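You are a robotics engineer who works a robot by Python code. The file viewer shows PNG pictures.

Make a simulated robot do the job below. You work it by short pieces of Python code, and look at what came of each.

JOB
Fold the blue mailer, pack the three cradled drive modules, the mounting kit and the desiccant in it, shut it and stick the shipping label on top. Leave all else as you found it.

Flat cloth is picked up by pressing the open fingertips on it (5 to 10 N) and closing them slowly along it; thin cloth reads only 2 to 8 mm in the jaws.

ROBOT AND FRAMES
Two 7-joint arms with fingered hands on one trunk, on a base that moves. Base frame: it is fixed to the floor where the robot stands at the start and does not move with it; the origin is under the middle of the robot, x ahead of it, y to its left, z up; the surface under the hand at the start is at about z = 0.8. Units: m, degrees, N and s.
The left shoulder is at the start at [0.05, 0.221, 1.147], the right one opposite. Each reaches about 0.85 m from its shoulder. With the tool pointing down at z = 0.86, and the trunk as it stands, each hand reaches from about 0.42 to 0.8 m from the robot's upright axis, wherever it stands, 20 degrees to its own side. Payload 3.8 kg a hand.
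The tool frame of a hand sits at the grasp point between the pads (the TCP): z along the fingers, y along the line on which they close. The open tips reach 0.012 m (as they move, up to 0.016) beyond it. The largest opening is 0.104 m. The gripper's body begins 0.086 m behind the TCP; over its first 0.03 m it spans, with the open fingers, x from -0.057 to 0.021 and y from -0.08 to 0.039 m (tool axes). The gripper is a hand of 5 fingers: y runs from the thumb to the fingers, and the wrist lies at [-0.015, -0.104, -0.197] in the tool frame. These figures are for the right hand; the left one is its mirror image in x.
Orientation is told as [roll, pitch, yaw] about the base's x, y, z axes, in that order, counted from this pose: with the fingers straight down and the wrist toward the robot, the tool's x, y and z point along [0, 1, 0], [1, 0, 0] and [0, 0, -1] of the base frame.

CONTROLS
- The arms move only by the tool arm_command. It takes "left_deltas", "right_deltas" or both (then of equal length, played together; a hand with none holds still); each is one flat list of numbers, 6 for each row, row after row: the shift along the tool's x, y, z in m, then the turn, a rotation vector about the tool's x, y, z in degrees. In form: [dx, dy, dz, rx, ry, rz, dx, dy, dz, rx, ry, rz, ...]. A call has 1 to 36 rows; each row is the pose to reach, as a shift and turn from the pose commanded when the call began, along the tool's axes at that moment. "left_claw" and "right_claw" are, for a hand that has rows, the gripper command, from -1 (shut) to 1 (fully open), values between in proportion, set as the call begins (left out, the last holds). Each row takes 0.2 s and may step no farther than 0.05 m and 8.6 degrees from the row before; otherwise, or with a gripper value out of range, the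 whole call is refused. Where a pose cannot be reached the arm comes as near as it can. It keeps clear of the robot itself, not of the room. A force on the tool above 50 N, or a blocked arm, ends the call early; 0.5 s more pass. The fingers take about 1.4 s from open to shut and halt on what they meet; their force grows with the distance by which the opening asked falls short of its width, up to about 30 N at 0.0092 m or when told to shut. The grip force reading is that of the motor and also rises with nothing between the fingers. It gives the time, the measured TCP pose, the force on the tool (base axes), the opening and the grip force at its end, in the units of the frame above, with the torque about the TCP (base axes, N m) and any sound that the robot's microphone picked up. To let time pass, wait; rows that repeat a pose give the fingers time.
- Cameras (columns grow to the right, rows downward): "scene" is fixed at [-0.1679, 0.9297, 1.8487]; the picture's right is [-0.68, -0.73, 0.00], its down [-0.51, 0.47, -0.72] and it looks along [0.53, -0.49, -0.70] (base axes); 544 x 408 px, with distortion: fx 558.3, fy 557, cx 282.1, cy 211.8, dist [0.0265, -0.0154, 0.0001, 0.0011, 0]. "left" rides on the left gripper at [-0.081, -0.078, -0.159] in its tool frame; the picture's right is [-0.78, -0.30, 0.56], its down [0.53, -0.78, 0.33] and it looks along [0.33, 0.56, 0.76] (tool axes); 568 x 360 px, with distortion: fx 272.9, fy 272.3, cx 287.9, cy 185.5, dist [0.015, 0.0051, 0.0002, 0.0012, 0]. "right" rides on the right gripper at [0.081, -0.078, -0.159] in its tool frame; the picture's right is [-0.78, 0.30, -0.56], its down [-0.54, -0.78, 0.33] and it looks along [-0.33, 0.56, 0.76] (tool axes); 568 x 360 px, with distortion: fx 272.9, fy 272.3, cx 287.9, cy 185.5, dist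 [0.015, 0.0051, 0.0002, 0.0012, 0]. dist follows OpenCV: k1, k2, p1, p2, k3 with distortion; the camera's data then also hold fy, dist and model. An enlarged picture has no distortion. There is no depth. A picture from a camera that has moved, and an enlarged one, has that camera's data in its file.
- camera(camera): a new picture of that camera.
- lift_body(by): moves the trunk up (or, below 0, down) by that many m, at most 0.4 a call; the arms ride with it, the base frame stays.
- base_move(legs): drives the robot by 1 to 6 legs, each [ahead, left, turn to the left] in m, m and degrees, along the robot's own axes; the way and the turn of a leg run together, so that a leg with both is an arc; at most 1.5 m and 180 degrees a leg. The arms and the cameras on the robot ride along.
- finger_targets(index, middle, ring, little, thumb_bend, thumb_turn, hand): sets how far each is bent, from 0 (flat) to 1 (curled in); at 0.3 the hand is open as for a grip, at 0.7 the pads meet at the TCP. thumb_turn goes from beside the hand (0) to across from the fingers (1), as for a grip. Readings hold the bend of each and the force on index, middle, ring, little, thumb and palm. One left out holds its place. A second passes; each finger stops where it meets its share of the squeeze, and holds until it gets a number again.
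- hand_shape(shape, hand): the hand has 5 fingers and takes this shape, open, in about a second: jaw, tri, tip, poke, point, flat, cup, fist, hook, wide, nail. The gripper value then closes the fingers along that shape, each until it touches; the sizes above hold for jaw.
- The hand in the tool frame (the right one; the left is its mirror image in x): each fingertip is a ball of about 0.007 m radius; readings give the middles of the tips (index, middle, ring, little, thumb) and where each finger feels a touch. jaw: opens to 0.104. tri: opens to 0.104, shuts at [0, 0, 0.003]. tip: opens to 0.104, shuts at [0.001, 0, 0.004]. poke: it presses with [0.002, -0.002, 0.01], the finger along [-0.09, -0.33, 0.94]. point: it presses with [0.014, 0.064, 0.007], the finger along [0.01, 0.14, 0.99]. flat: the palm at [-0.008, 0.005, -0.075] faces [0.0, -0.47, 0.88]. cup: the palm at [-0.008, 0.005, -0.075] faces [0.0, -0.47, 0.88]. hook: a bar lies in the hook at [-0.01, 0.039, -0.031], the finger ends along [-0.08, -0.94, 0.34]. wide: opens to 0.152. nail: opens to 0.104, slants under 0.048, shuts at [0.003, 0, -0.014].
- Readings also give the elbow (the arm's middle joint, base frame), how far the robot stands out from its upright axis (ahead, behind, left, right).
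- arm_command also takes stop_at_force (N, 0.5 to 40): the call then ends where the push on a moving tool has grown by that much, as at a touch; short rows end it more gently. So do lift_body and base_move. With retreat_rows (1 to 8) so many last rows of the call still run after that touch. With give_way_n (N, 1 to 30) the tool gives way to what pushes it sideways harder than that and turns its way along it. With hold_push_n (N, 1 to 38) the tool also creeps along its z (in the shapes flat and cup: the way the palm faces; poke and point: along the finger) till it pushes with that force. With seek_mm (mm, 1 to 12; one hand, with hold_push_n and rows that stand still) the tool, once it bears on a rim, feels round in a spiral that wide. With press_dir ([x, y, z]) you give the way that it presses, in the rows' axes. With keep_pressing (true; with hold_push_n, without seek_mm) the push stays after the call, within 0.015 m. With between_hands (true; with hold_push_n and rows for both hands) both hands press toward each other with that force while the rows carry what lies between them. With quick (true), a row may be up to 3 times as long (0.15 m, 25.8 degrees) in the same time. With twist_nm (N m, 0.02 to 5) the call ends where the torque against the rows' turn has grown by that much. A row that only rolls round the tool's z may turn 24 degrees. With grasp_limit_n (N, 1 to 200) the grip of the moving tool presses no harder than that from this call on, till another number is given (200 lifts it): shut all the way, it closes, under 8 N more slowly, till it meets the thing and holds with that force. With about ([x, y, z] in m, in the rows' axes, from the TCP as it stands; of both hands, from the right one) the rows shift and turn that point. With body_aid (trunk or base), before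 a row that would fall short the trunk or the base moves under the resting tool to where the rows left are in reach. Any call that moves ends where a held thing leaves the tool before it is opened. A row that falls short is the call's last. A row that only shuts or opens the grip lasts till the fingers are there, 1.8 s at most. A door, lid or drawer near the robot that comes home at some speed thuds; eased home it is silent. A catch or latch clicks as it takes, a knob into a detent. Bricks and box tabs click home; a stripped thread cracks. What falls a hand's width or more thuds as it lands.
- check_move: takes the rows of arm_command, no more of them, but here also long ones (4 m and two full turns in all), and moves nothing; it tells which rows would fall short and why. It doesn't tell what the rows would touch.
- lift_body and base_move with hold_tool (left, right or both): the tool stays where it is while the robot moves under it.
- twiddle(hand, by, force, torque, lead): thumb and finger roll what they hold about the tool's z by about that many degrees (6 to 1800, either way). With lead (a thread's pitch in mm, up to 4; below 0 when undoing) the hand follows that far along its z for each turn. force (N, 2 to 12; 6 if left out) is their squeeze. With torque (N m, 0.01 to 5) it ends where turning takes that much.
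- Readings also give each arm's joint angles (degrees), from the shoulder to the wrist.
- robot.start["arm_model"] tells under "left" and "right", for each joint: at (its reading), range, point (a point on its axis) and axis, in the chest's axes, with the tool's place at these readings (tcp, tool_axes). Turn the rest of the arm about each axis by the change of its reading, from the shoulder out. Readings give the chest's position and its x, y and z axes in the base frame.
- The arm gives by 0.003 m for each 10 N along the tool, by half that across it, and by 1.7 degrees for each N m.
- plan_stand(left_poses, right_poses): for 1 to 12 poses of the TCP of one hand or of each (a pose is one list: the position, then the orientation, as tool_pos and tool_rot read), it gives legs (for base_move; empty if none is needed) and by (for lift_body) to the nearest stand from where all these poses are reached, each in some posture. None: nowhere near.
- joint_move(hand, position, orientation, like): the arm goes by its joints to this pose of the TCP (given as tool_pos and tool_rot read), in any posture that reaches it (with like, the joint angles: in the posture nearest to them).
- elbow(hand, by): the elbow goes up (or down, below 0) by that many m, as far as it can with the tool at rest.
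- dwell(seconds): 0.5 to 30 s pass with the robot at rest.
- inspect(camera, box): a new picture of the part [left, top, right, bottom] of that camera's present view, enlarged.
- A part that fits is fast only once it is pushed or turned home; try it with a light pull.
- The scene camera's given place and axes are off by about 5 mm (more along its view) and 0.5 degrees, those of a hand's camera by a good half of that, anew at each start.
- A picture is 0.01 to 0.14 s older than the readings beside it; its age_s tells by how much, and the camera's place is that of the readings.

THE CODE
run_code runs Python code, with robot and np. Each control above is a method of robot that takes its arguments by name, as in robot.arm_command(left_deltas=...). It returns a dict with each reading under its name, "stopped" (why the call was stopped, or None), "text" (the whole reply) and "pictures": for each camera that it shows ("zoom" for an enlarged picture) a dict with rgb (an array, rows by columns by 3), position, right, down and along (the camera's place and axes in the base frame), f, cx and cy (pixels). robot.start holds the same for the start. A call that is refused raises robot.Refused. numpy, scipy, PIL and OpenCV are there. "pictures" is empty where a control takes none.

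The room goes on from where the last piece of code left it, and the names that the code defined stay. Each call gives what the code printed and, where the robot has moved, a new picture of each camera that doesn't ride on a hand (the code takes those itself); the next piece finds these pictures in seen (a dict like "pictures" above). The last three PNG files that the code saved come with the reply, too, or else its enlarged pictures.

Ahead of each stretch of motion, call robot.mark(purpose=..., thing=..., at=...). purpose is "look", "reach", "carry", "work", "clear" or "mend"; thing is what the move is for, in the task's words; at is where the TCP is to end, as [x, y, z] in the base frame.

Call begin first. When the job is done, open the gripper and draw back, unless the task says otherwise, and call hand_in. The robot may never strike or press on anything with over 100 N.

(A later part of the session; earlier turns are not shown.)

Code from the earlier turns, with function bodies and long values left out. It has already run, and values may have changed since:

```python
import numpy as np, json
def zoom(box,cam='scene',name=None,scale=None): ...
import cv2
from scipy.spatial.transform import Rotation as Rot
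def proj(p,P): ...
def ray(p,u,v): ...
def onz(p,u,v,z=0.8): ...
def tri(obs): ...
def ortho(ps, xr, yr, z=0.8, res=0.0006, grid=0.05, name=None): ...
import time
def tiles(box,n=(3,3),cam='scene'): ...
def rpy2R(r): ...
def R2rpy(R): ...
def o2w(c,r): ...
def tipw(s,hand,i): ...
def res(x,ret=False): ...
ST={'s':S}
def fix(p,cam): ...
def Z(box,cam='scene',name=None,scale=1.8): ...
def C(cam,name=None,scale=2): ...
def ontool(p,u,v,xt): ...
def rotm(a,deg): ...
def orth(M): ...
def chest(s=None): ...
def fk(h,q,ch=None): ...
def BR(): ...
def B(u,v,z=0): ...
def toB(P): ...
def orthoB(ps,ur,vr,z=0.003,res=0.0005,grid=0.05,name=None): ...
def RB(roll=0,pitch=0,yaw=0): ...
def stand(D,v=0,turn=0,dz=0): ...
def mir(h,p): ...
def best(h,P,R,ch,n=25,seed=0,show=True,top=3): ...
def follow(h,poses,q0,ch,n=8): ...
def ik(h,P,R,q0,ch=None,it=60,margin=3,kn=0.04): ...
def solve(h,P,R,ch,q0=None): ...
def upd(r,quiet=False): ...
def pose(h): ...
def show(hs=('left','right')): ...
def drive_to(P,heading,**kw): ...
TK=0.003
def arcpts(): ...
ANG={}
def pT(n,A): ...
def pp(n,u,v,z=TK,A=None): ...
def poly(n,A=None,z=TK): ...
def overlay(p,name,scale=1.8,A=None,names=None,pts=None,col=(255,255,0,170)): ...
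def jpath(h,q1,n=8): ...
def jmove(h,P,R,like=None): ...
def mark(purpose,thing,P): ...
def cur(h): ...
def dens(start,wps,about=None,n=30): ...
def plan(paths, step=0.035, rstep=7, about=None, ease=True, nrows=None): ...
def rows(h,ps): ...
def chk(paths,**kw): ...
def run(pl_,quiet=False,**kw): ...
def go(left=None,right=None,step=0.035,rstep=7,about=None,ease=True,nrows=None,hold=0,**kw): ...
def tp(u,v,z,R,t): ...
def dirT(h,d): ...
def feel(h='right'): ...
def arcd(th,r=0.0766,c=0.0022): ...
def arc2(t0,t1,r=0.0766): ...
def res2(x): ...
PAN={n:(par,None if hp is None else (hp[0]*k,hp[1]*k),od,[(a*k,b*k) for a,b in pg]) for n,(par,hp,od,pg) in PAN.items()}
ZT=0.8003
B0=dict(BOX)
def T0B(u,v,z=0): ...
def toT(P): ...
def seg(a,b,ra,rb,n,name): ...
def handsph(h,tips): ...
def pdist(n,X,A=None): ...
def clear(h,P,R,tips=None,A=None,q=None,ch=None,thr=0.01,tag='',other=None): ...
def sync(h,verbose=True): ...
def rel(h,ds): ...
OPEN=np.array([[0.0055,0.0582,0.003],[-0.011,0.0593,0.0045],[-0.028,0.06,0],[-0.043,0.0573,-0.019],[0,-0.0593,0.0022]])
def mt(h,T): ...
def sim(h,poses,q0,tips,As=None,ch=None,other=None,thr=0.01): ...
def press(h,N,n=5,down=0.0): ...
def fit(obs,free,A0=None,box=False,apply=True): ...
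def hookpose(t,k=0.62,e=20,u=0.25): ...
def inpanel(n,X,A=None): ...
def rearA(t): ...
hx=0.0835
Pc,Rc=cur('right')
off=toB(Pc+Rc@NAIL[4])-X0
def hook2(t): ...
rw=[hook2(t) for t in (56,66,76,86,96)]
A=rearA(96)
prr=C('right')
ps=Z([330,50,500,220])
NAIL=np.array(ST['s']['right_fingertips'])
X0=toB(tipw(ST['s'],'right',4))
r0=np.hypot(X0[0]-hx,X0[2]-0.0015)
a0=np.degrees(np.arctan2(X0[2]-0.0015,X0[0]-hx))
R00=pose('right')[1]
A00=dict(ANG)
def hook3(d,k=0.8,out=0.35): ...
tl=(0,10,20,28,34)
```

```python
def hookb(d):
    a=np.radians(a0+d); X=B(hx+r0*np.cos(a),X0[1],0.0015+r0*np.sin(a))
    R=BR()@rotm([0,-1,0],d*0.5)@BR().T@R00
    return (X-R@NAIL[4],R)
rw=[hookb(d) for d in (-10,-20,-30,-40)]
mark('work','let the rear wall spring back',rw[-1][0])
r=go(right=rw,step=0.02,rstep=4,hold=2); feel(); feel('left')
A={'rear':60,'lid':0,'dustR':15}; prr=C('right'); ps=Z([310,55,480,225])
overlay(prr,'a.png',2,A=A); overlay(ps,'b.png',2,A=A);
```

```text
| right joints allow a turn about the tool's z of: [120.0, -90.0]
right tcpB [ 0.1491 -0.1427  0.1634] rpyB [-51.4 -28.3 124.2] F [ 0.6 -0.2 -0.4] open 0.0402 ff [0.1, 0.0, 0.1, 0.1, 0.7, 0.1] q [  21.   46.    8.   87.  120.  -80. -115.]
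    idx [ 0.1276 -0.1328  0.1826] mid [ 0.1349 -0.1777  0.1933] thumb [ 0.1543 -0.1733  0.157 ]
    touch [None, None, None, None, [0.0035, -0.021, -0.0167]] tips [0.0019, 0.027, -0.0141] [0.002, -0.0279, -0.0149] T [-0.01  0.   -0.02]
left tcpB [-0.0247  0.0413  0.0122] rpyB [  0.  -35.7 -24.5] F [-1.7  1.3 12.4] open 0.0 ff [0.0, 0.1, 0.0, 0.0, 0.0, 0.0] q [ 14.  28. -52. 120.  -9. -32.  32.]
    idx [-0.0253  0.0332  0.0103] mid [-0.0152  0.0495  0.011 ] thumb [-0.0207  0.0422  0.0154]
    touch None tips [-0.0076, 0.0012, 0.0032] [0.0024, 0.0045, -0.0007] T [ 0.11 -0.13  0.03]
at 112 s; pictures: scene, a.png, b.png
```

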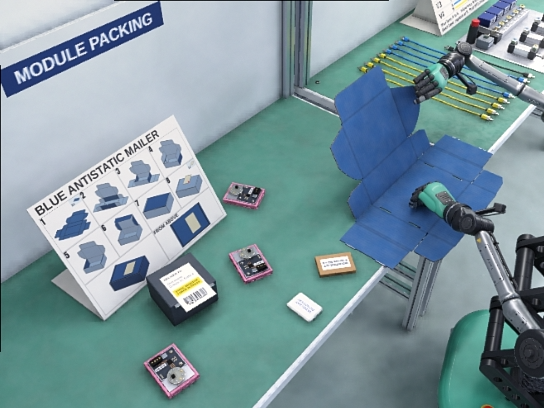

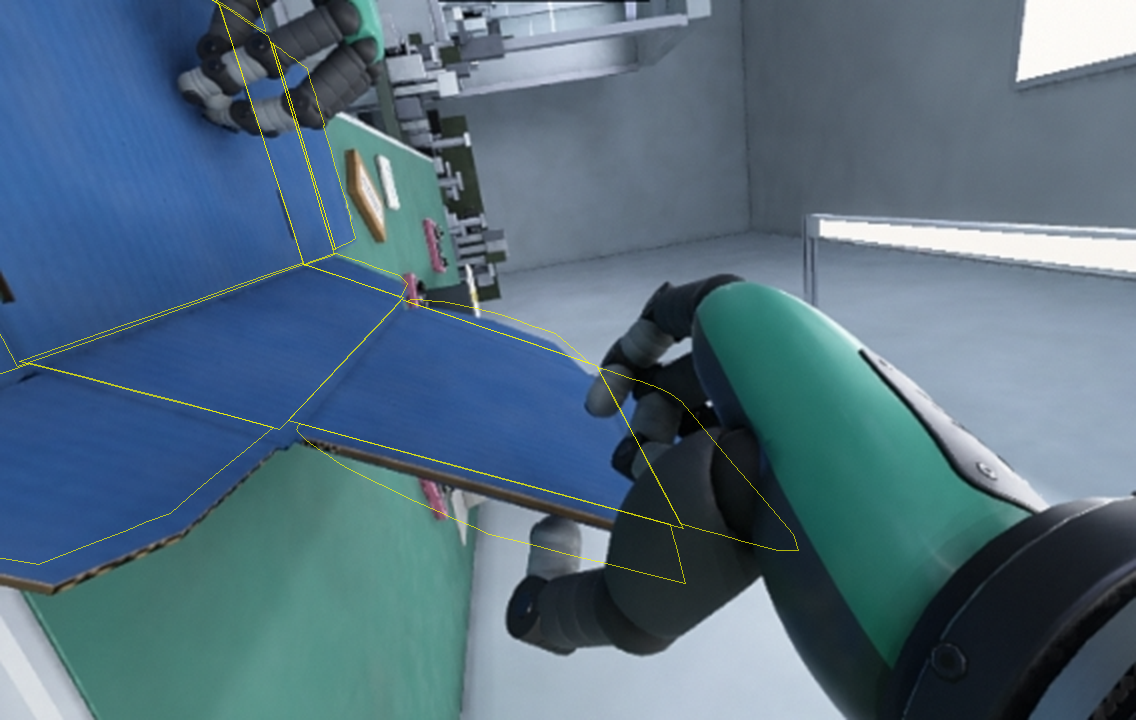

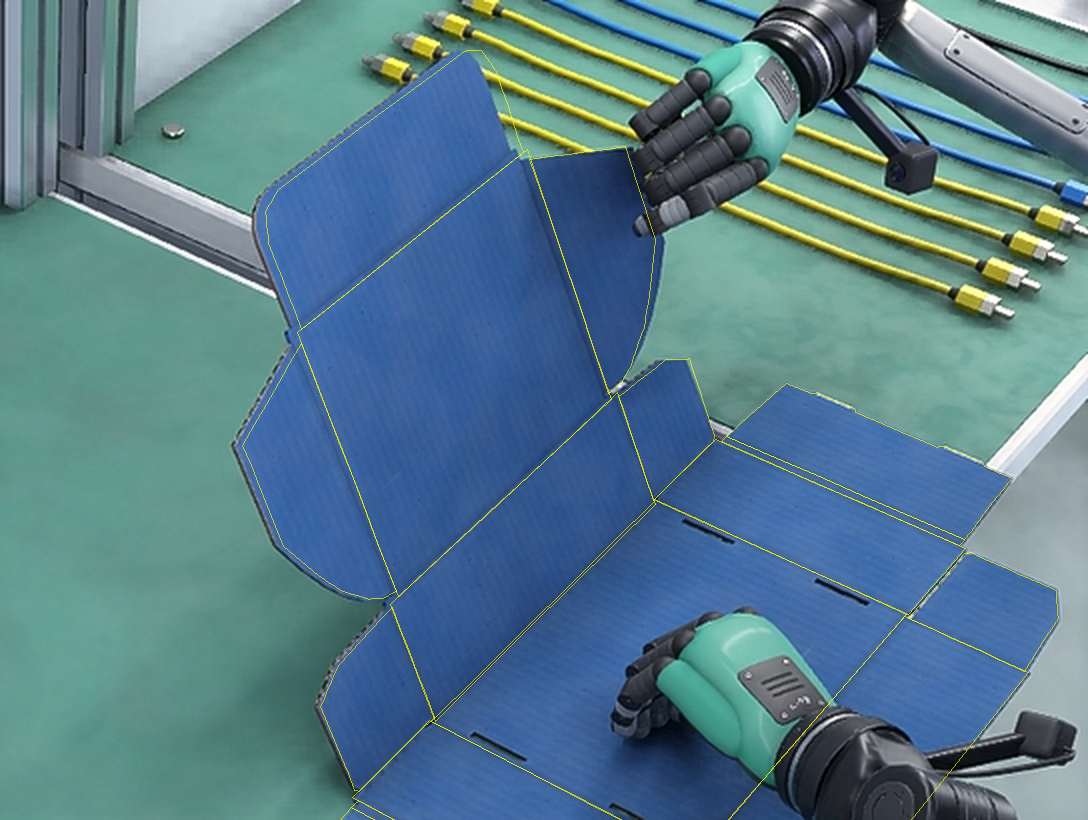

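```python
fit([(ps,2,[('lid',323,116.7,286,333),('dustL',292.5,185,233,445),('rear',160.3,124.7,384,604),('lid',323,-116.7,513,150),('erL',143,203,316,706),('dustR',232,-185,664,238),('dustR',292.5,-185,634,148),('inR',77.2,-286.7,787,384),('inR',-77.2,-286.7,1013,479),('efR',-143,-203,1059,590),('front',-160.5,-124.7,1030,674),('base',61,123.3,471,737)])],['rear','lid','dustR'],A,box=True)
NAIL=np.array(ST['s']['right_fingertips'])
Xp=inpanel('dustR',tipw(ST['s'],'right',4)); print(Xp)
Rd,_=pT('dustR',ANG); Rrel=(BR()@Rd).T@pose('right')[1]; print(np.round(Rrel,2))
def A4(t): f=np.clip((t-ANG0['rear'])/30,0,1); return {'rear':t,'lid':ANG0['lid']+f*10,'dustR':ANG0['dustR']+f*8}
ANG0=dict(ANG); R58=pose('right')[1]; t0=ANG0['rear']+ANG0['lid']
def hook4(t,k=0.66):
    A=A4(t); X=pp('dustR',0.279,-0.169,Xp[2],A); d=A['rear']+A['lid']-t0
    R=BR()@rotm([0,-1,0],d*k)@BR().T@R58
    R=rotm(BR()@rotm([0,-1,0],t0+d)@[-1,0,0],min(d*0.3,10))@R
    return (X-R@NAIL[4],R)
tl=(58,70,85,100,112,122,130,138)
sim('right',[hook4(t) for t in tl],ST['s']['right_joint angles'],NAIL,[A4(t) for t in tl],other=('left',*pose('left'),None))
for t in (115,120,125,130,135): clear('left',*pose('left'),A=A4(t),tag=str(t))
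```

```text
{'rear': np.float64(56.6), 'lid': np.float64(1.7), 'dustR': np.float64(30.9)} box (array([-0.0003, -0.0007]), np.float64(7.31)) res mm [-0.4  0.6 -0.5  0.4  0.6 -0.2  1.4  0.9  0.5 -0.5  0.5  2.2 -1.1  0.2  0.7 -0.5 -0.1 -0.6 -0.9  0.3 -0.1 -0.8 -0.6 -1.2]
[ 0.2533 -0.1765 -0.007 ]
[[-0.97  0.14 -0.21]
 [-0.17  0.28  0.95]
 [ 0.19  0.95 -0.25]]
    0 q[  25   46    7   87  120  -79 -113] e0.000/0 w[ 0.13 -0.34  0.26] right dustR:thumbtip 0
    1 q[   6   44   20  108  116  -70 -115] e0.000/0 w[ 0.05 -0.34  0.26] right dustR:thumbtip 0
    2 q[ -12   31   33  126  112  -66 -126] e0.000/0 w[-0.04 -0.33  0.24] right dustR:thumbtip 0
    3 q[ -22   18   37  133  114  -70 -143] e0.000/0 w[-0.1  -0.33  0.21] right dustR:thumbtip 0
    4 q[ -27    8   37  135  115  -75 -159] e0.000/0 w[-0.14 -0.33  0.17] right dustR:thumbtip 0
    5 q[ -23   -8   41  133  110  -90 -169] e0.000/0 w[-0.16 -0.33  0.13] right dustR:thumbtip 0
    6 q[ -12  -20   50  130  103 -109 -169] e0.009/4 w[-0.17 -0.34  0.12] right dustR:thumbtip 0
    7 q[ -12  -20   51  128  104 -112 -169] e0.024/11 w[-0.17 -0.35  0.11] right dustR:thumbtip 0
    115 left base:indextip 0; TABLE:indextip 3
    120 left base:indextip 0; TABLE:indextip 3
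    125 left base:indextip 0; TABLE:indextip 3
    130 left base:indextip 0; lid:palm -2; dustL:palm 10; TABLE:indextip 3
    135 left base:indextip 0; lid:palm -14; dustL:palm 4; TABLE:indextip 3
at 112 s; pictures: none, as the robot has not moved
```

```python
tl=(57,70,85,100,112,123)
sim('right',[hook4(t,0.56) for t in tl],ST['s']['right_joint angles'],NAIL,[A4(t) for t in tl],other=('left',*pose('left'),None))
sync('right')
rw=[hook4(t,0.56) for t in (56.6,63,70,78,86,94,102,110,117,122)]
c=chk(dict(right=rw))
if 'every row' in c['text']:
    mark('work','over-fold the rear wall',rw[-1][0])
    r=go(right=rw,step=0.018,rstep=5,hold=6); feel(); feel('left')
    A=A4(122); prr=C('right'); ps=Z([340,70,510,240])
    overlay(prr,'a.png',2,A=A); overlay(ps,'b.png',2,A=A);
```

```text
0 q[  27   46    5   85  120  -79 -113] e0.000/0 w[ 0.13 -0.35  0.25] right dustR:thumbtip 0
    1 q[   7   45   20  107  117  -70 -114] e0.000/0 w[ 0.05 -0.34  0.27] right dustR:thumbtip 0
    2 q[ -11   32   33  126  112  -66 -122] e0.000/0 w[-0.04 -0.33  0.25] right dustR:thumbtip 0
    3 q[ -21   20   37  133  114  -69 -137] e0.000/0 w[-0.1  -0.33  0.21] right dustR:thumbtip 0
    4 q[ -28   10   37  135  116  -74 -151] e0.000/0 w[-0.13 -0.33  0.18] right dustR:thumbtip 0
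    5 q[ -32    3   37  133  117  -80 -166] e0.000/0 w[-0.16 -0.33  0.14] right dustR:thumbtip 0
  cmd offset right [0.001  0.002  0.0005]
CHECK 9 every row is in reach
right fingertips at the last pose, as now bent (base frame): [[0.318, -0.27, 0.941], [0.317, -0.316, 0.949], [0.314, -0.324, 0.965], [0.311, -0.331, 0.977], [0.355, -0.31, 0.935]]
  | right joints allow a turn about the tool's z of: [100.0, -20.0]
right tcpB [-0.0627 -0.1325  0.1396] rpyB [-89.6  -6.3 125.9] F [ 0.7 -0.7  0.8] open 0.0402 ff [0.1, 0.0, 0.0, 0.0, 1.8, 0.0] q [ -34.    7.   36.  134.  119.  -76. -166.]
    idx [-0.09   -0.1189  0.1408] mid [-0.0978 -0.1644  0.1482] thumb [-0.0588 -0.1631  0.1333]
    touch [None, None, None, None, [0.0082, -0.0219, -0.0095]] tips [0.0019, 0.027, -0.0141] [0.0034, -0.0276, -0.0148] T [-0.06 -0.    0.01]
left tcpB [-0.0244  0.042   0.0122] rpyB [  0.1 -35.7 -24.4] F [-2.1  1.6 11.4] open 0.0 ff [0.0, 0.0, 0.0, 0.0, 0.1, 0.0] q [ 14.  28. -52. 120.  -9. -32.  32.]
    idx [-0.0249  0.0339  0.0103] mid [-0.0149  0.0502  0.011 ] thumb [-0.0204  0.0428  0.0154]
    touch None tips [-0.0076, 0.0012, 0.0032] [0.0024, 0.0045, -0.0007] T [ 0.09 -0.15  0.02]
at 116 s; pictures: scene, a.png, b.png
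```

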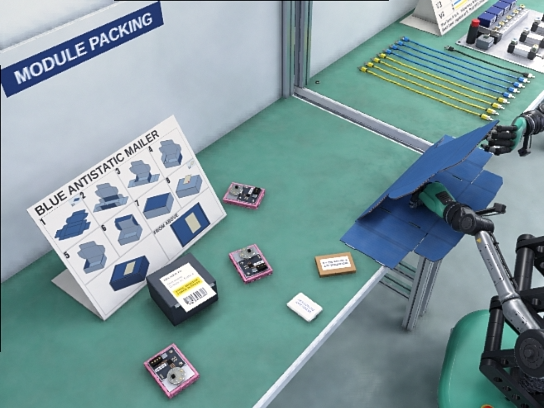

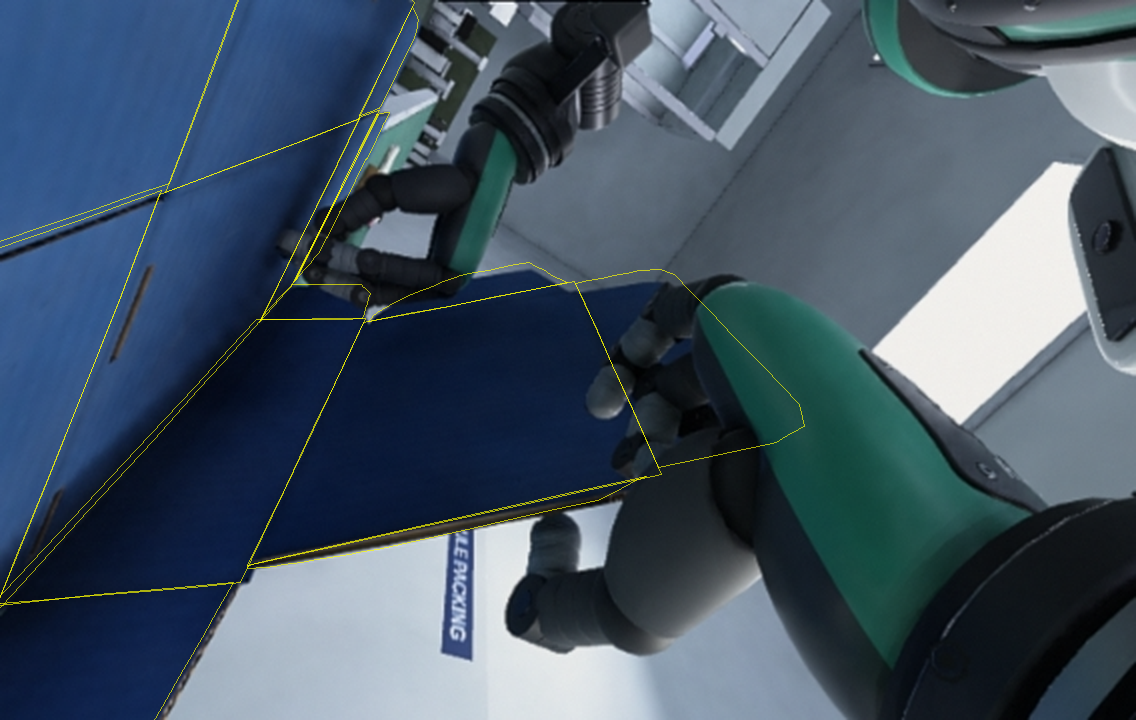

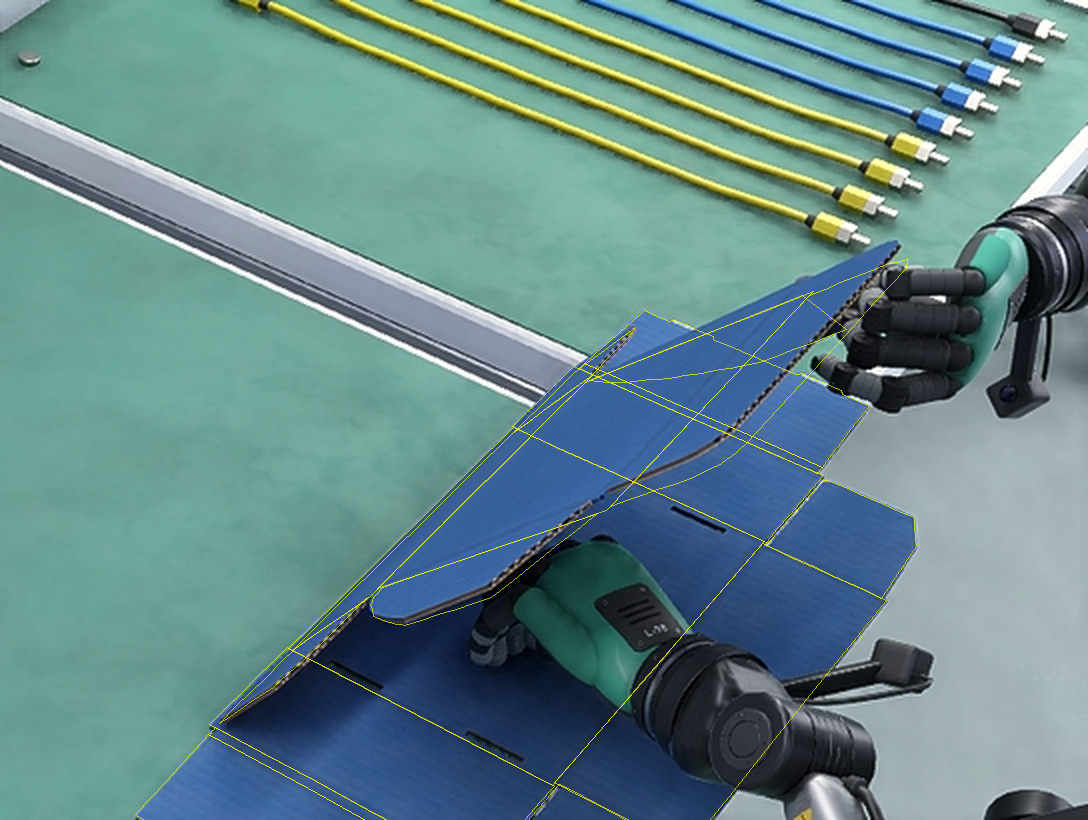

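```python
sync('right'); Rk=cur('right')[1]
def at4(t,R): P,R_=hook4(t,0.56); return (P+R_@NAIL[4]-R@NAIL[4],R)
rw=[at4(126,Rk),at4(130,Rk)]
chk(dict(right=rw))
r=go(right=rw,step=0.008,hold=8); feel(); feel('left')
overlay(Z([340,70,510,240]),'a.png',2,A=A4(130)); overlay(C('right'),'b.png',2,A=A4(130))
sync('right')
def hook5(t):
    A={'rear':t,'lid':2,'dustR':30}; X=pp('dustR',0.279,-0.169,-0.007,A); P,R=hook4(min(t,120),0.56); return (X-R@NAIL[4],R)
rw=[at4(122,Rk)]+[hook5(t) for t in (115,105,95,85,78)]
mark('clear','rear wall of the blue mailer',rw[-1][0])
r=go(right=rw,step=0.022,rstep=5,hold=2); feel()
A={'rear':85,'lid':2,'dustR':30}; ps=Z([330,50,500,220]); overlay(ps,'c.png',2,A=A)
```

```text
CHECK 1 every row is in reach
right fingertips at the last pose, as now bent (base frame): [[0.302, -0.272, 0.92], [0.3, -0.318, 0.927], [0.298, -0.327, 0.943], [0.294, -0.334, 0.955], [0.338, -0.312, 0.912]]
  | right joints allow a turn about the tool's z of: [100.0, -10.0]
right tcpB [-0.08   -0.1332  0.1173] rpyB [-89.5  -6.3 125.9] F [ 2.  -1.8  0.6] open 0.0401 ff [0.0, 0.0, 0.0, 0.0, 1.2, 0.0] q [ -38.    4.   35.  133.  120.  -77. -171.]
    idx [-0.1073 -0.1196  0.1185] mid [-0.1151 -0.1651  0.126 ] thumb [-0.0762 -0.1651  0.1119]
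    touch [None, None, None, None, [0.0094, -0.0231, -0.0083]] tips [0.0019, 0.027, -0.0141] [0.0024, -0.0285, -0.0156] T [-0.03 -0.01  0.01]
left tcpB [-0.0244  0.042   0.0122] rpyB [  0.1 -35.7 -24.4] F [-2.4 -0.1 11.4] open 0.0 ff [0.0, 0.1, 0.0, 0.1, 0.1, 0.0] q [ 14.  28. -52. 120.  -9. -32.  32.]
    idx [-0.0249  0.0339  0.0103] mid [-0.0149  0.0502  0.011 ] thumb [-0.0204  0.0428  0.0154]
    touch None tips [-0.0076, 0.0012, 0.0032] [0.0024, 0.0045, -0.0007] T [ 0.12 -0.16  0.07]
  | right joints allow a turn about the tool's z of: [130.0, -150.0]
right tcpB [ 0.0971 -0.1354  0.2015] rpyB [-65.3 -18.3 121.5] F [ 0.2 -1.  -0.3] open 0.0401 ff [0.1, 0.1, 0.0, 0.0, 0.0, 0.0] q [  -3.   45.   25.  114.  118.  -63. -120.]
    idx [ 0.0727 -0.1218  0.2139] mid [ 0.0703 -0.1668  0.2265] thumb [ 0.0991 -0.1667  0.1968]
    touch None tips [0.0019, 0.027, -0.0141] [0.0022, -0.0278, -0.015] T [-0.03  0.01  0.01]
at 122 s; pictures: scene, a.png, b.png, c.png
```

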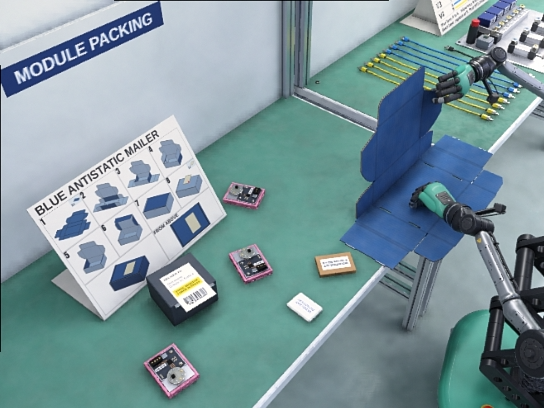

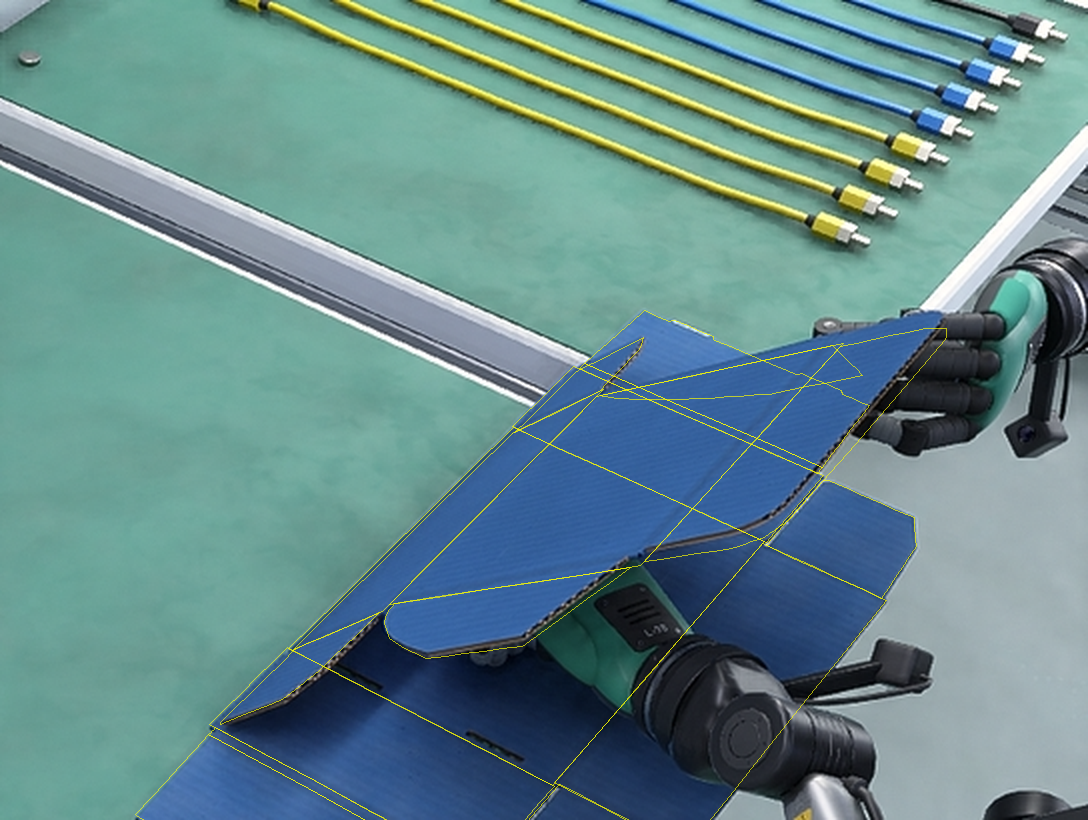

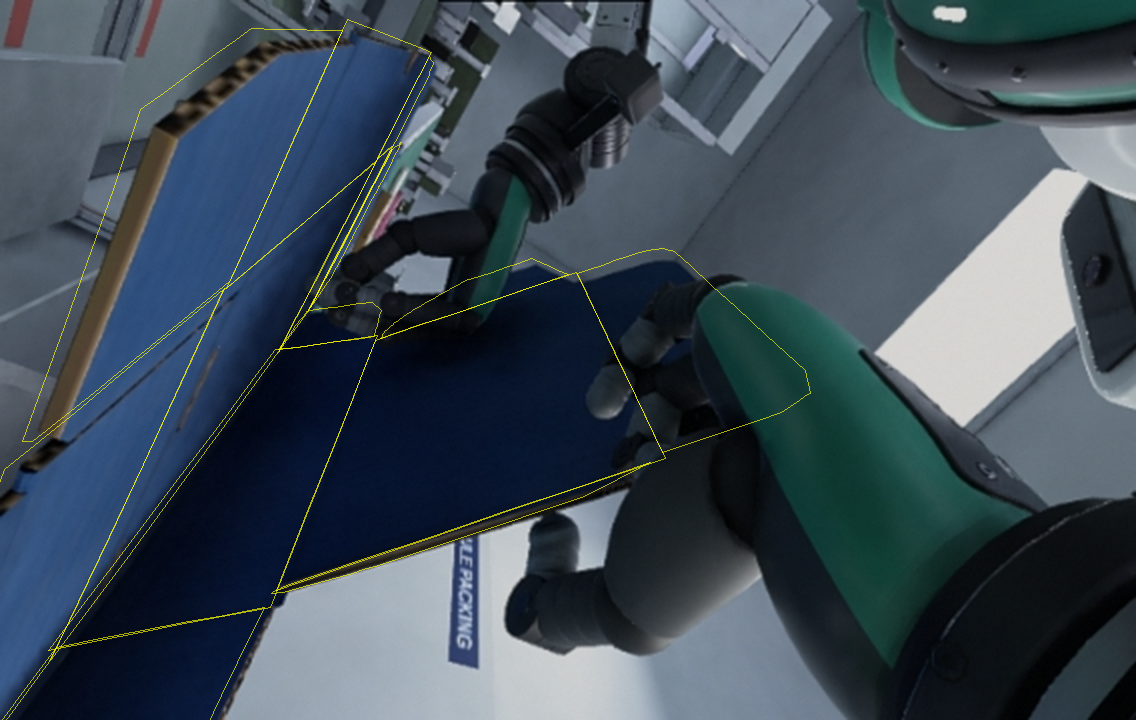

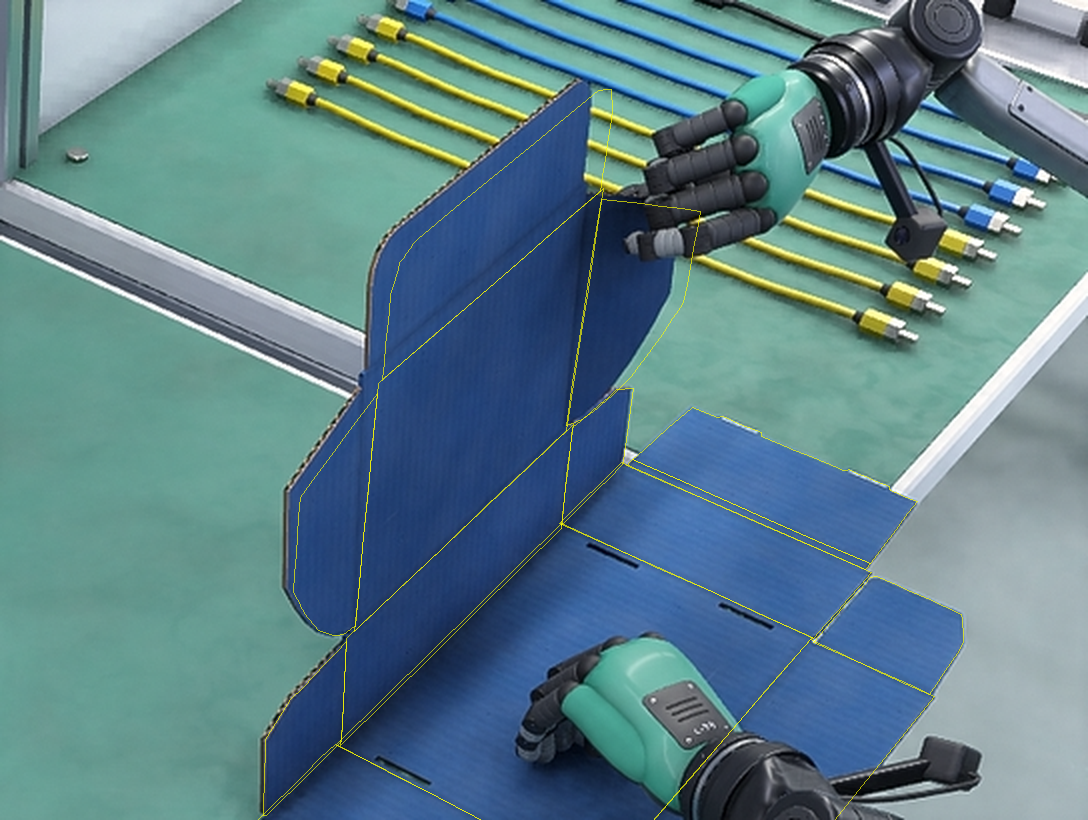

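```python
pa=Z([345,165,405,225],name='a.png'); pb=Z([405,115,465,175],name='b.png'); prr=C('right'); overlay(prr,'c.png',2,A={'rear':84,'lid':0,'dustR':17})
fit([(ps,2,[('lid',323,116.7,361,374),('dustL',292.5,185,287,490),('rear',160.3,124.7,341,637),('lid',323,-116.7,588,186),('erL',143,203,264,739),('dustR',232,-185,670,294),('erR',143,-203,632,389),('inR',77.2,-286.7,693,407),('inR',-77.2,-286.7,916,502),('efR',-143,-203,962,613),('front',-160.5,-124.7,934,697),('base',61,123.3,376,762)])],['rear','lid','dustR'],A,box=True)
```

```text
{'rear': np.float64(83.1), 'lid': np.float64(1.2), 'dustR': np.float64(26.0)} box (array([-0.0004,  0.0002]), np.float64(7.34)) res mm [ 0.2  1.7 -0.5  0.9  1.2  0.3 -0.3 -1.  -0.4 -0.2  0.3 -0.4 -0.9 -1.  -0.3  0.2  0.9  0.   0.2  1.   0.4 -0.2 -0.6 -1.6]
at 122 s; pictures: a.png, b.png, c.png
```

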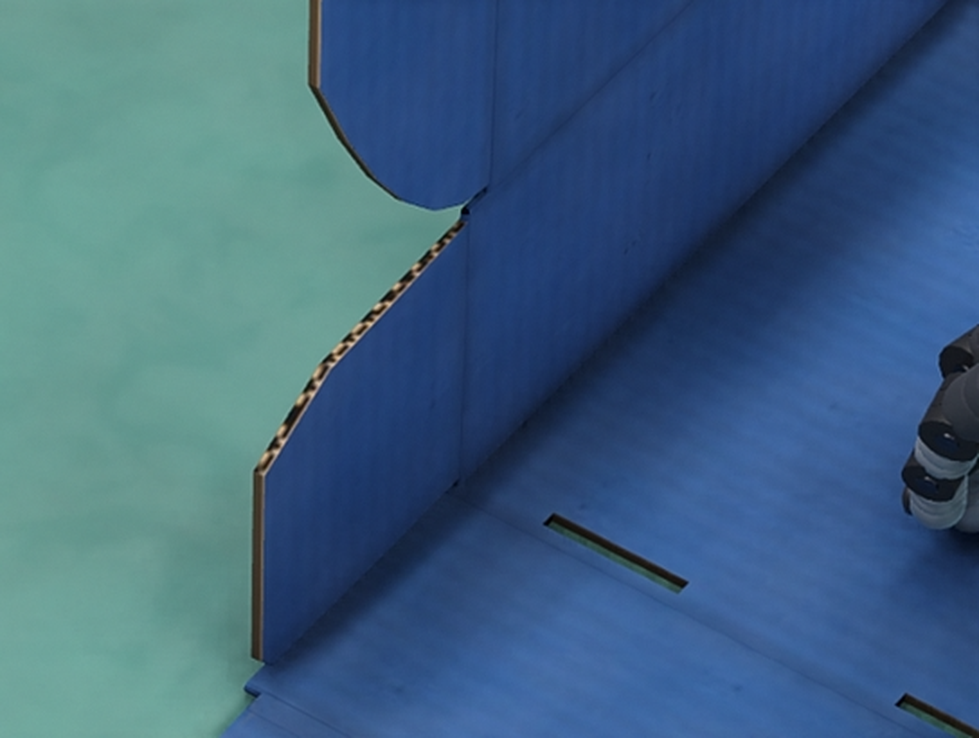

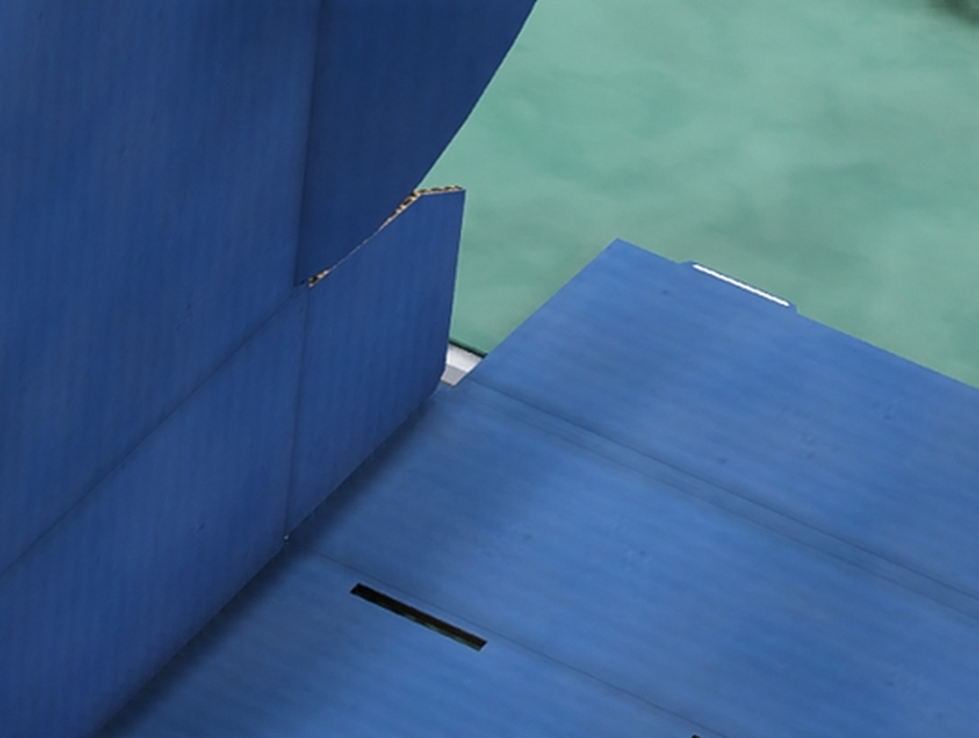

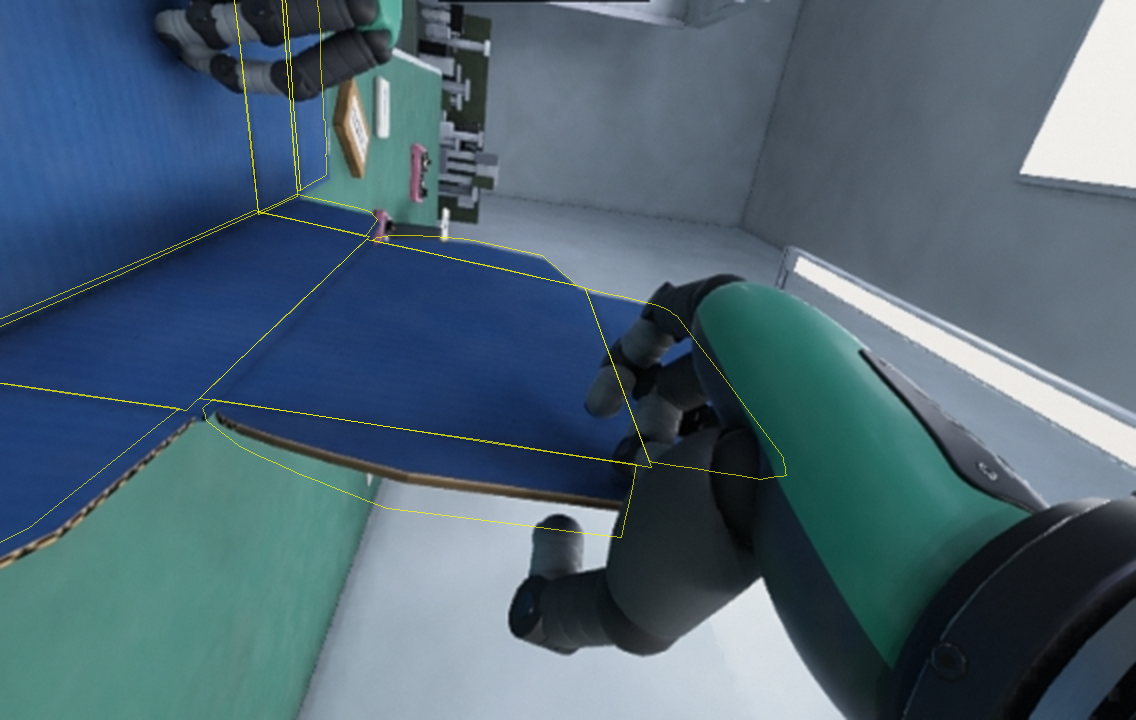

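```python
NOPEN=np.array([OPEN[0],NAIL[1],NAIL[2],NAIL[3],OPEN[4]]); TH=OPEN[4]
ANG['rear']=83.3; ANG['lid']=1
def Rpush(rho=55,tilt=18,pitch=-72,yaw=0,h='right'):
    s=1 if h=='right' else -1
    return BR()@rotm([0,0,s],yaw)@rotm([-s,0,0],tilt)@rotm([0,1,0],rho)@rpy2R([0,pitch,90*s])
def rearpush(t,R,r=0.066,v=-0.108):
    A={**ANG,'rear':t,'lid':ANG['lid'] if t<128 else 128-t}
    return (pp('rear',0.0835+r,v,-0.0078,A)-R@TH,R),A
Rp=Rpush()
print(R2rpy(BR().T@Rp))
Pc,Rc=pose('right')
Rm=Rpush(-10,10,-60)
pre=[(Pc+B(0.01,-0.06,0.0)-B(0,0,0),Rc),tp(0.10,-0.27,0.13,Rm,TH),tp(0.125,-0.22,0.085,Rp,TH),tp(0.115,-0.115,0.068,Rp,TH)]
oth=('left',*pose('left'),None)
q=sim('right',pre,ST['s']['right_joint angles'],NOPEN,other=oth)
L=[rearpush(t,Rp) for t in (84,100,115,130,141)]
q=sim('right',[a for a,_ in L],q,NOPEN,[a for _,a in L],other=oth)
clear('left',*pose('left'),A=L[-1][1])
def earpush(n,a,R,tip,rr=0.062,hh=0.042,A0=None):
    A={**(A0 or ANG),n:a}; su=1 if n[1]=='r' else -1; sv=1 if n[2]=='L' else -1
    return (pp(n,su*(0.0835+hh),sv*(0.1242+rr),-0.0075,A)-R@tip,R),A
A0={**ANG,'rear':90}
L=[earpush('erR',a,Rpush(45,y2,-72,-yy),TH,A0=A0) for a,yy,y2 in ((0,0,18),(30,10,18),(60,20,18),(90,20,18),(120,10,15),(145,0,12))]
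q=sim('right',[a for a,_ in L],q,NOPEN,[a for _,a in L],other=oth)
```

```text
[ 59.3059 -25.0439  30.6941]
    0 q[  -3   45   32  106  122  -72 -124] e0.000/0 w[ 0.03 -0.4   0.26] right dustR:indextip 4
    1 q[ 12  58  12  78 142 -91 -92] e0.000/0 w[ 0.1  -0.45  0.23] right dustR:indextip 9
    2 q[ 30  53 -12  61 138 -73 -41] e0.000/0 w[ 0.15 -0.41  0.15] right 
    3 q[ 27  46 -14  74 132 -60 -37] e0.000/0 w[ 0.14 -0.31  0.13] right 
    0 q[ 23  46 -12  79 130 -58 -36] e0.000/0 w[ 0.12 -0.3   0.13] right rear:thumbtip 1; lid:thumbtip 5; erR:thumbtip 7; dustR:thumbtip 7
    1 q[ 17  47  -8  84 130 -56 -35] e0.000/0 w[ 0.1  -0.3   0.13] right rear:thumbtip 1; lid:thumbtip 6; erR:thumbtip 9; dustR:thumbtip 9
    2 q[ 13  47  -5  88 129 -55 -34] e0.000/0 w[ 0.09 -0.3   0.13] right rear:thumbtip 1; lid:thumbtip 6; erR:thumbtip 9
    3 q[  8  46  -2  91 128 -55 -34] e0.000/0 w[ 0.07 -0.3   0.12] right rear:thumbtip 1; lid:thumbtip 6; erR:thumbtip 10
    4 q[  6  45  -1  93 127 -55 -35] e0.000/0 w[ 0.06 -0.3   0.11] right rear:thumbtip 1; lid:thumbtip 6; erR:thumbtip 10
     left base:indextip 0; lid:palm 1; TABLE:indextip 3
    0 q[ 18  44   1  71 129 -74 -49] e0.000/0 w[ 0.12 -0.38  0.11] right erR:thumbtip 0
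    1 q[  0  42  13  89 128 -60 -46] e0.000/0 w[ 0.05 -0.38  0.11] right erR:thumbtip 0
    2 q[-13  37  19 104 123 -47 -42] e0.000/0 w[-0.01 -0.35  0.11] right erR:thumbtip 1
    3 q[-15  35  17 109 120 -43 -40] e0.000/0 w[-0.02 -0.32  0.11] right erR:thumbtip 0; dustR:middle 4
    4 q[ -5  34  10 101 122 -51 -43] e0.000/0 w[ 0.01 -0.3   0.1 ] right rear:ringtip 2; lid:middle -5; erR:thumbtip 0; dustR:palm -8
    5 q[  8  33   3  90 124 -62 -45] e0.000/0 w[ 0.06 -0.28  0.09] right rear:thumbbase -2; lid:thumbbase -2; erR:thumbbase -5; dustR:thumbbase -15
at 122 s; pictures: none, as the robot has not moved
```

```python
from scipy.optimize import minimize
HULL={}
for n in PAN:
    hpts=cv2.convexHull(np.array(PAN[n][3],np.float32))[:,0].astype(float)/1000; HULL[n]=(hpts,np.roll(hpts,-1,0)-hpts)
def pdist(n,X,A=None,RT=None):
    R,t=RT or pT(n,ANG if A is None else A); Y=((X-B(0,0,0))@BR()-t)@R
    a,e=HULL[n]; w=Y[:,None,:2]-a[None]; s=np.clip((w*e).sum(2)/(e*e).sum(1),0,1); d=np.linalg.norm(w-s[...,None]*e,axis=2).min(1)
    cr=e[:,0]*w[...,1]-e[:,1]*w[...,0]; ins=(cr>=0).all(1)|(cr<=0).all(1)
    return np.hypot(np.where(ins,0,d),np.maximum(0,np.abs(Y[:,2]-TK/2)-TK/2))
def tdist(X):
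    Tb=(X-np.r_[B0['c'],ZT])@rotm([0,0,1],B0['th']); dx=np.maximum(0,-0.195-Tb[:,0]); g=np.maximum(0,np.minimum(-0.19-Tb[:,1],Tb[:,1]+0.238))
    o=np.hypot(dx,g); return np.where((o==0),Tb[:,2],np.hypot(o,np.maximum(0,Tb[:,2])))
OBST=[]  # spheres (centre, radius)
def optpath(h,pts,As,tips,tip,Rs,allow=('thumbtip',),other=None,ch=None,margin=0.012,ws=0.25,wp=0.03,fixed=(),reach=(0.30,0.585)):
    c,r,nm=handsph(h,mt(h,tips)); tip=mir(h,tip); m=np.array([0 if n in allow else (0.006 if n in('thumb',) else margin) for n in nm]); use=np.array([n not in allow for n in nm])
    RTs=[{n:pT(n,A) for n in PAN} for A in As]; sh=fk(h,np.zeros(7),ch)[2][1]; wr=mir(h,[-0.015,-0.104,-0.197])
    if other is not None:
        h2,P2,R2,t2=other; c2,r2,_=handsph(h2,ST['s'][h2+'_fingertips'] if t2 is None else t2); X2=P2+c2@R2.T
    def pen(i,R):
        P=pts[i]-R@tip; X=(P+c@R.T)[use]; d=tdist(X)
        for n in PAN: d=np.minimum(d,pdist(n,X,RT=RTs[i][n]))
        if other is not None: d=np.minimum(d,(np.linalg.norm(X[:,None]-X2[None],axis=2)-r2).min(1)-0.012)
        for oc,orr in OBST: d=np.minimum(d,np.linalg.norm(X-oc,axis=1)-orr)
        v=np.maximum(0,m[use]-(d-r[use])); L=np.linalg.norm(P+R@wr-sh)
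        return (v**2).sum()*1e4+max(0,L-reach[1])**2*2e4+max(0,reach[0]-L)**2*2e4
    Rs=list(Rs); Rp_=list(Rs); ang=lambda a,b:Rot.from_matrix(a@b.T).magnitude()
    for sweep in range(3):
        for i in range(len(pts)):
            if i in fixed: continue
            def f(x):
                R=Rot.from_rotvec(x).as_matrix()@Rs[i]
                return pen(i,R)+wp*ang(R,Rp_[i])**2*10+ws*10*sum(ang(R,Rs[j])**2 for j in (i-1,i+1) if 0<=j<len(pts))
            s=minimize(f,np.zeros(3),method='Nelder-Mead',options=dict(initial_simplex=np.vstack([np.zeros(3),0.2*np.eye(3)]),maxfev=60,xatol=0.01,fatol=0.002)); Rs[i]=Rot.from_rotvec(s.x).as_matrix()@Rs[i]
    print('pen',[round(pen(i,Rs[i]),2) for i in range(len(pts))]); print('rpy',[np.round(R2rpy(BR().T@R)).astype(int).tolist() for R in Rs])
    return [(p-R@tip,R) for p,R in zip(pts,Rs)]
def earpt(n,a,rr=0.062,hh=0.042,A0=None,gap=0.0075):
    A={**(A0 or ANG),n:a}; su=1 if n[1]=='r' else -1; sv=1 if n[2]=='L' else -1
    return pp(n,su*(0.0835+hh),sv*(0.1242+rr),-gap,A),A
t1=time.time()
L=[earpt('erR',a,A0=A0) for a in (0,25,50,75,100,125,148)]
pe=optpath('right',[a for a,_ in L],[a for _,a in L],NOPEN,TH,[Rpush(-28,10,-68,-10)]*7,other=oth)
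print(time.time()-t1)
q=sim('right',pe,q,NOPEN,[a for _,a in L],other=oth)
```

```text
pen [np.float64(0.81), np.float64(0.02), np.float64(0.0), np.float64(0.0), np.float64(0.0), np.float64(0.0), np.float64(0.0)]
rpy [[-49, -56, 154], [-55, -53, 154], [-53, -51, 142], [-50, -49, 134], [-47, -49, 128], [-46, -48, 125], [-47, -47, 124]]
4.949105262756348
    0 q[  40   53  -39   53  161 -112 -130] e0.002/1 w[ 0.16 -0.38  0.09] right erR:thumb -1
    1 q[  23   57  -24   67  161 -104 -135] e0.000/0 w[ 0.11 -0.38  0.08] right erR:thumbtip 1
    2 q[   0   59   -7   86  160  -87 -137] e0.000/0 w[ 0.05 -0.37  0.09] right erR:thumbtip 1
    3 q[ -11   55    4   98  154  -77 -133] e0.000/0 w[ 0.02 -0.35  0.1 ] right erR:thumbtip 1
    4 q[ -12   49    7  104  147  -70 -128] e0.000/0 w[ 0.   -0.32  0.11] right erR:thumbtip 0
    5 q[ -10   45    5  107  140  -64 -124] e0.000/0 w[-0.   -0.29  0.11] right erR:thumbtip 0
    6 q[  -5   42    2  106  135  -62 -121] e0.000/0 w[ 0.01 -0.27  0.11] right erR:thumbtip 0
at 122 s; pictures: none, as the robot has not moved
```

```python
Rp=Rpush(72,22,-76)
Pc,Rc=pose('right')
pre=[(Pc+B(0.004,-0.045,0.0)-B(0,0,0),Rc),tp(0.10,-0.285,0.14,Rpush(-15,10,-62),TH),tp(0.118,-0.25,0.10,Rpush(35,18,-70),TH),tp(0.118,-0.19,0.078,Rp,TH),tp(0.112,-0.112,0.067,Rp,TH)]
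q=sim('right',pre,ST['s']['right_joint angles'],NOPEN,other=oth)
L=[rearpush(t,Rp) for t in (84,100,115,130,141)]
q=sim('right',[a for a,_ in L],q,NOPEN,[a for _,a in L],other=oth)
L=[earpt('erR',a,A0=A0,hh=0.048) for a in (0,25,50,75,100,125,148)]
pe=optpath('right',[a for a,_ in L],[a for _,a in L],NOPEN,OPEN[0],[Rpush(85,22,-85,0)]*7,allow=('indextip',),other=oth)
q=sim('right',pe,q,NOPEN,[a for _,a in L],other=oth)
sync('right'); chk(dict(right=pre+[rearpush(141,Rp)[0]]))
```

```text
0 q[  -4   44   31  109  121  -70 -122] e0.000/0 w[ 0.02 -0.38  0.26] right 
    1 q[ 11  58  15  76 143 -95 -97] e0.000/0 w[ 0.1  -0.47  0.23] right 
    2 q[ 28  55  -6  62 139 -82 -57] e0.000/0 w[ 0.14 -0.44  0.17] right 
    3 q[ 22  56 -12  72 135 -58 -23] e0.000/0 w[ 0.13 -0.38  0.14] right 
    4 q[ 23  51 -16  80 128 -49 -18] e0.000/0 w[ 0.12 -0.31  0.13] right 
    0 q[ 20  51 -14  83 127 -48 -17] e0.000/0 w[ 0.11 -0.3   0.13] right rear:thumbtip 1; lid:thumbtip 5; erR:thumbtip 7; dustR:thumbtip 8
    1 q[ 14  52 -10  89 126 -46 -16] e0.000/0 w[ 0.09 -0.3   0.13] right rear:thumbtip 1; lid:thumbtip 6; erR:thumbtip 8; dustR:thumbtip 10
    2 q[  9  52  -7  92 126 -45 -16] e0.000/0 w[ 0.07 -0.3   0.13] right rear:thumbtip 1; lid:thumbtip 6; erR:thumbtip 9
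    3 q[  4  51  -4  95 125 -44 -16] e0.000/0 w[ 0.06 -0.3   0.12] right rear:thumbtip 1; lid:thumbtip 6; erR:thumbtip 9
    4 q[  2  50  -2  97 124 -44 -17] e0.000/0 w[ 0.05 -0.3   0.11] right rear:thumbtip 1; lid:thumbtip 6; erR:thumbtip 9
pen [np.float64(0.14), np.float64(0.0), np.float64(0.0), np.float64(0.0), np.float64(0.0), np.float64(0.0), np.float64(0.0)]
rpy [[74, 9, 35], [71, 5, 25], [69, 2, 17], [68, 0, 13], [68, -1, 10], [68, -2, 8], [68, -2, 8]]
    0 q[  6  59  -2  74 134 -82 -13] e0.000/0 w[ 0.08 -0.44  0.11] right erR:indextip 1
    1 q[-21  55  18  93 134 -66 -14] e0.000/0 w[ 0.   -0.43  0.11] right erR:indextip 1
    2 q[-32  46  27 106 128 -57 -12] e0.000/0 w[-0.05 -0.4   0.11] right erR:indextip 1
    3 q[-37  39  28 115 121 -50 -10] e0.000/0 w[-0.09 -0.37  0.11] right erR:indextip 1
    4 q[-38  36  25 120 116 -43  -7] e0.000/0 w[-0.11 -0.34  0.1 ] right erR:indextip 0
    5 q[-36  36  20 123 110 -38  -4] e0.000/0 w[-0.11 -0.31  0.1 ] right erR:indextip 0
    6 q[-31  38  15 122 106 -34   1] e0.000/0 w[-0.09 -0.29  0.1 ] right erR:indextip 0
  cmd offset right [ 0.0024  0.0016 -0.0006]
CHECK 27 every row is in reach
right fingertips at the last pose, as now bent (base frame): [[0.523, -0.218, 0.875], [0.511, -0.263, 0.874], [0.517, -0.276, 0.863], [0.522, -0.286, 0.855], [0.476, -0.243, 0.866]]
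at 122 s; pictures: scene
```

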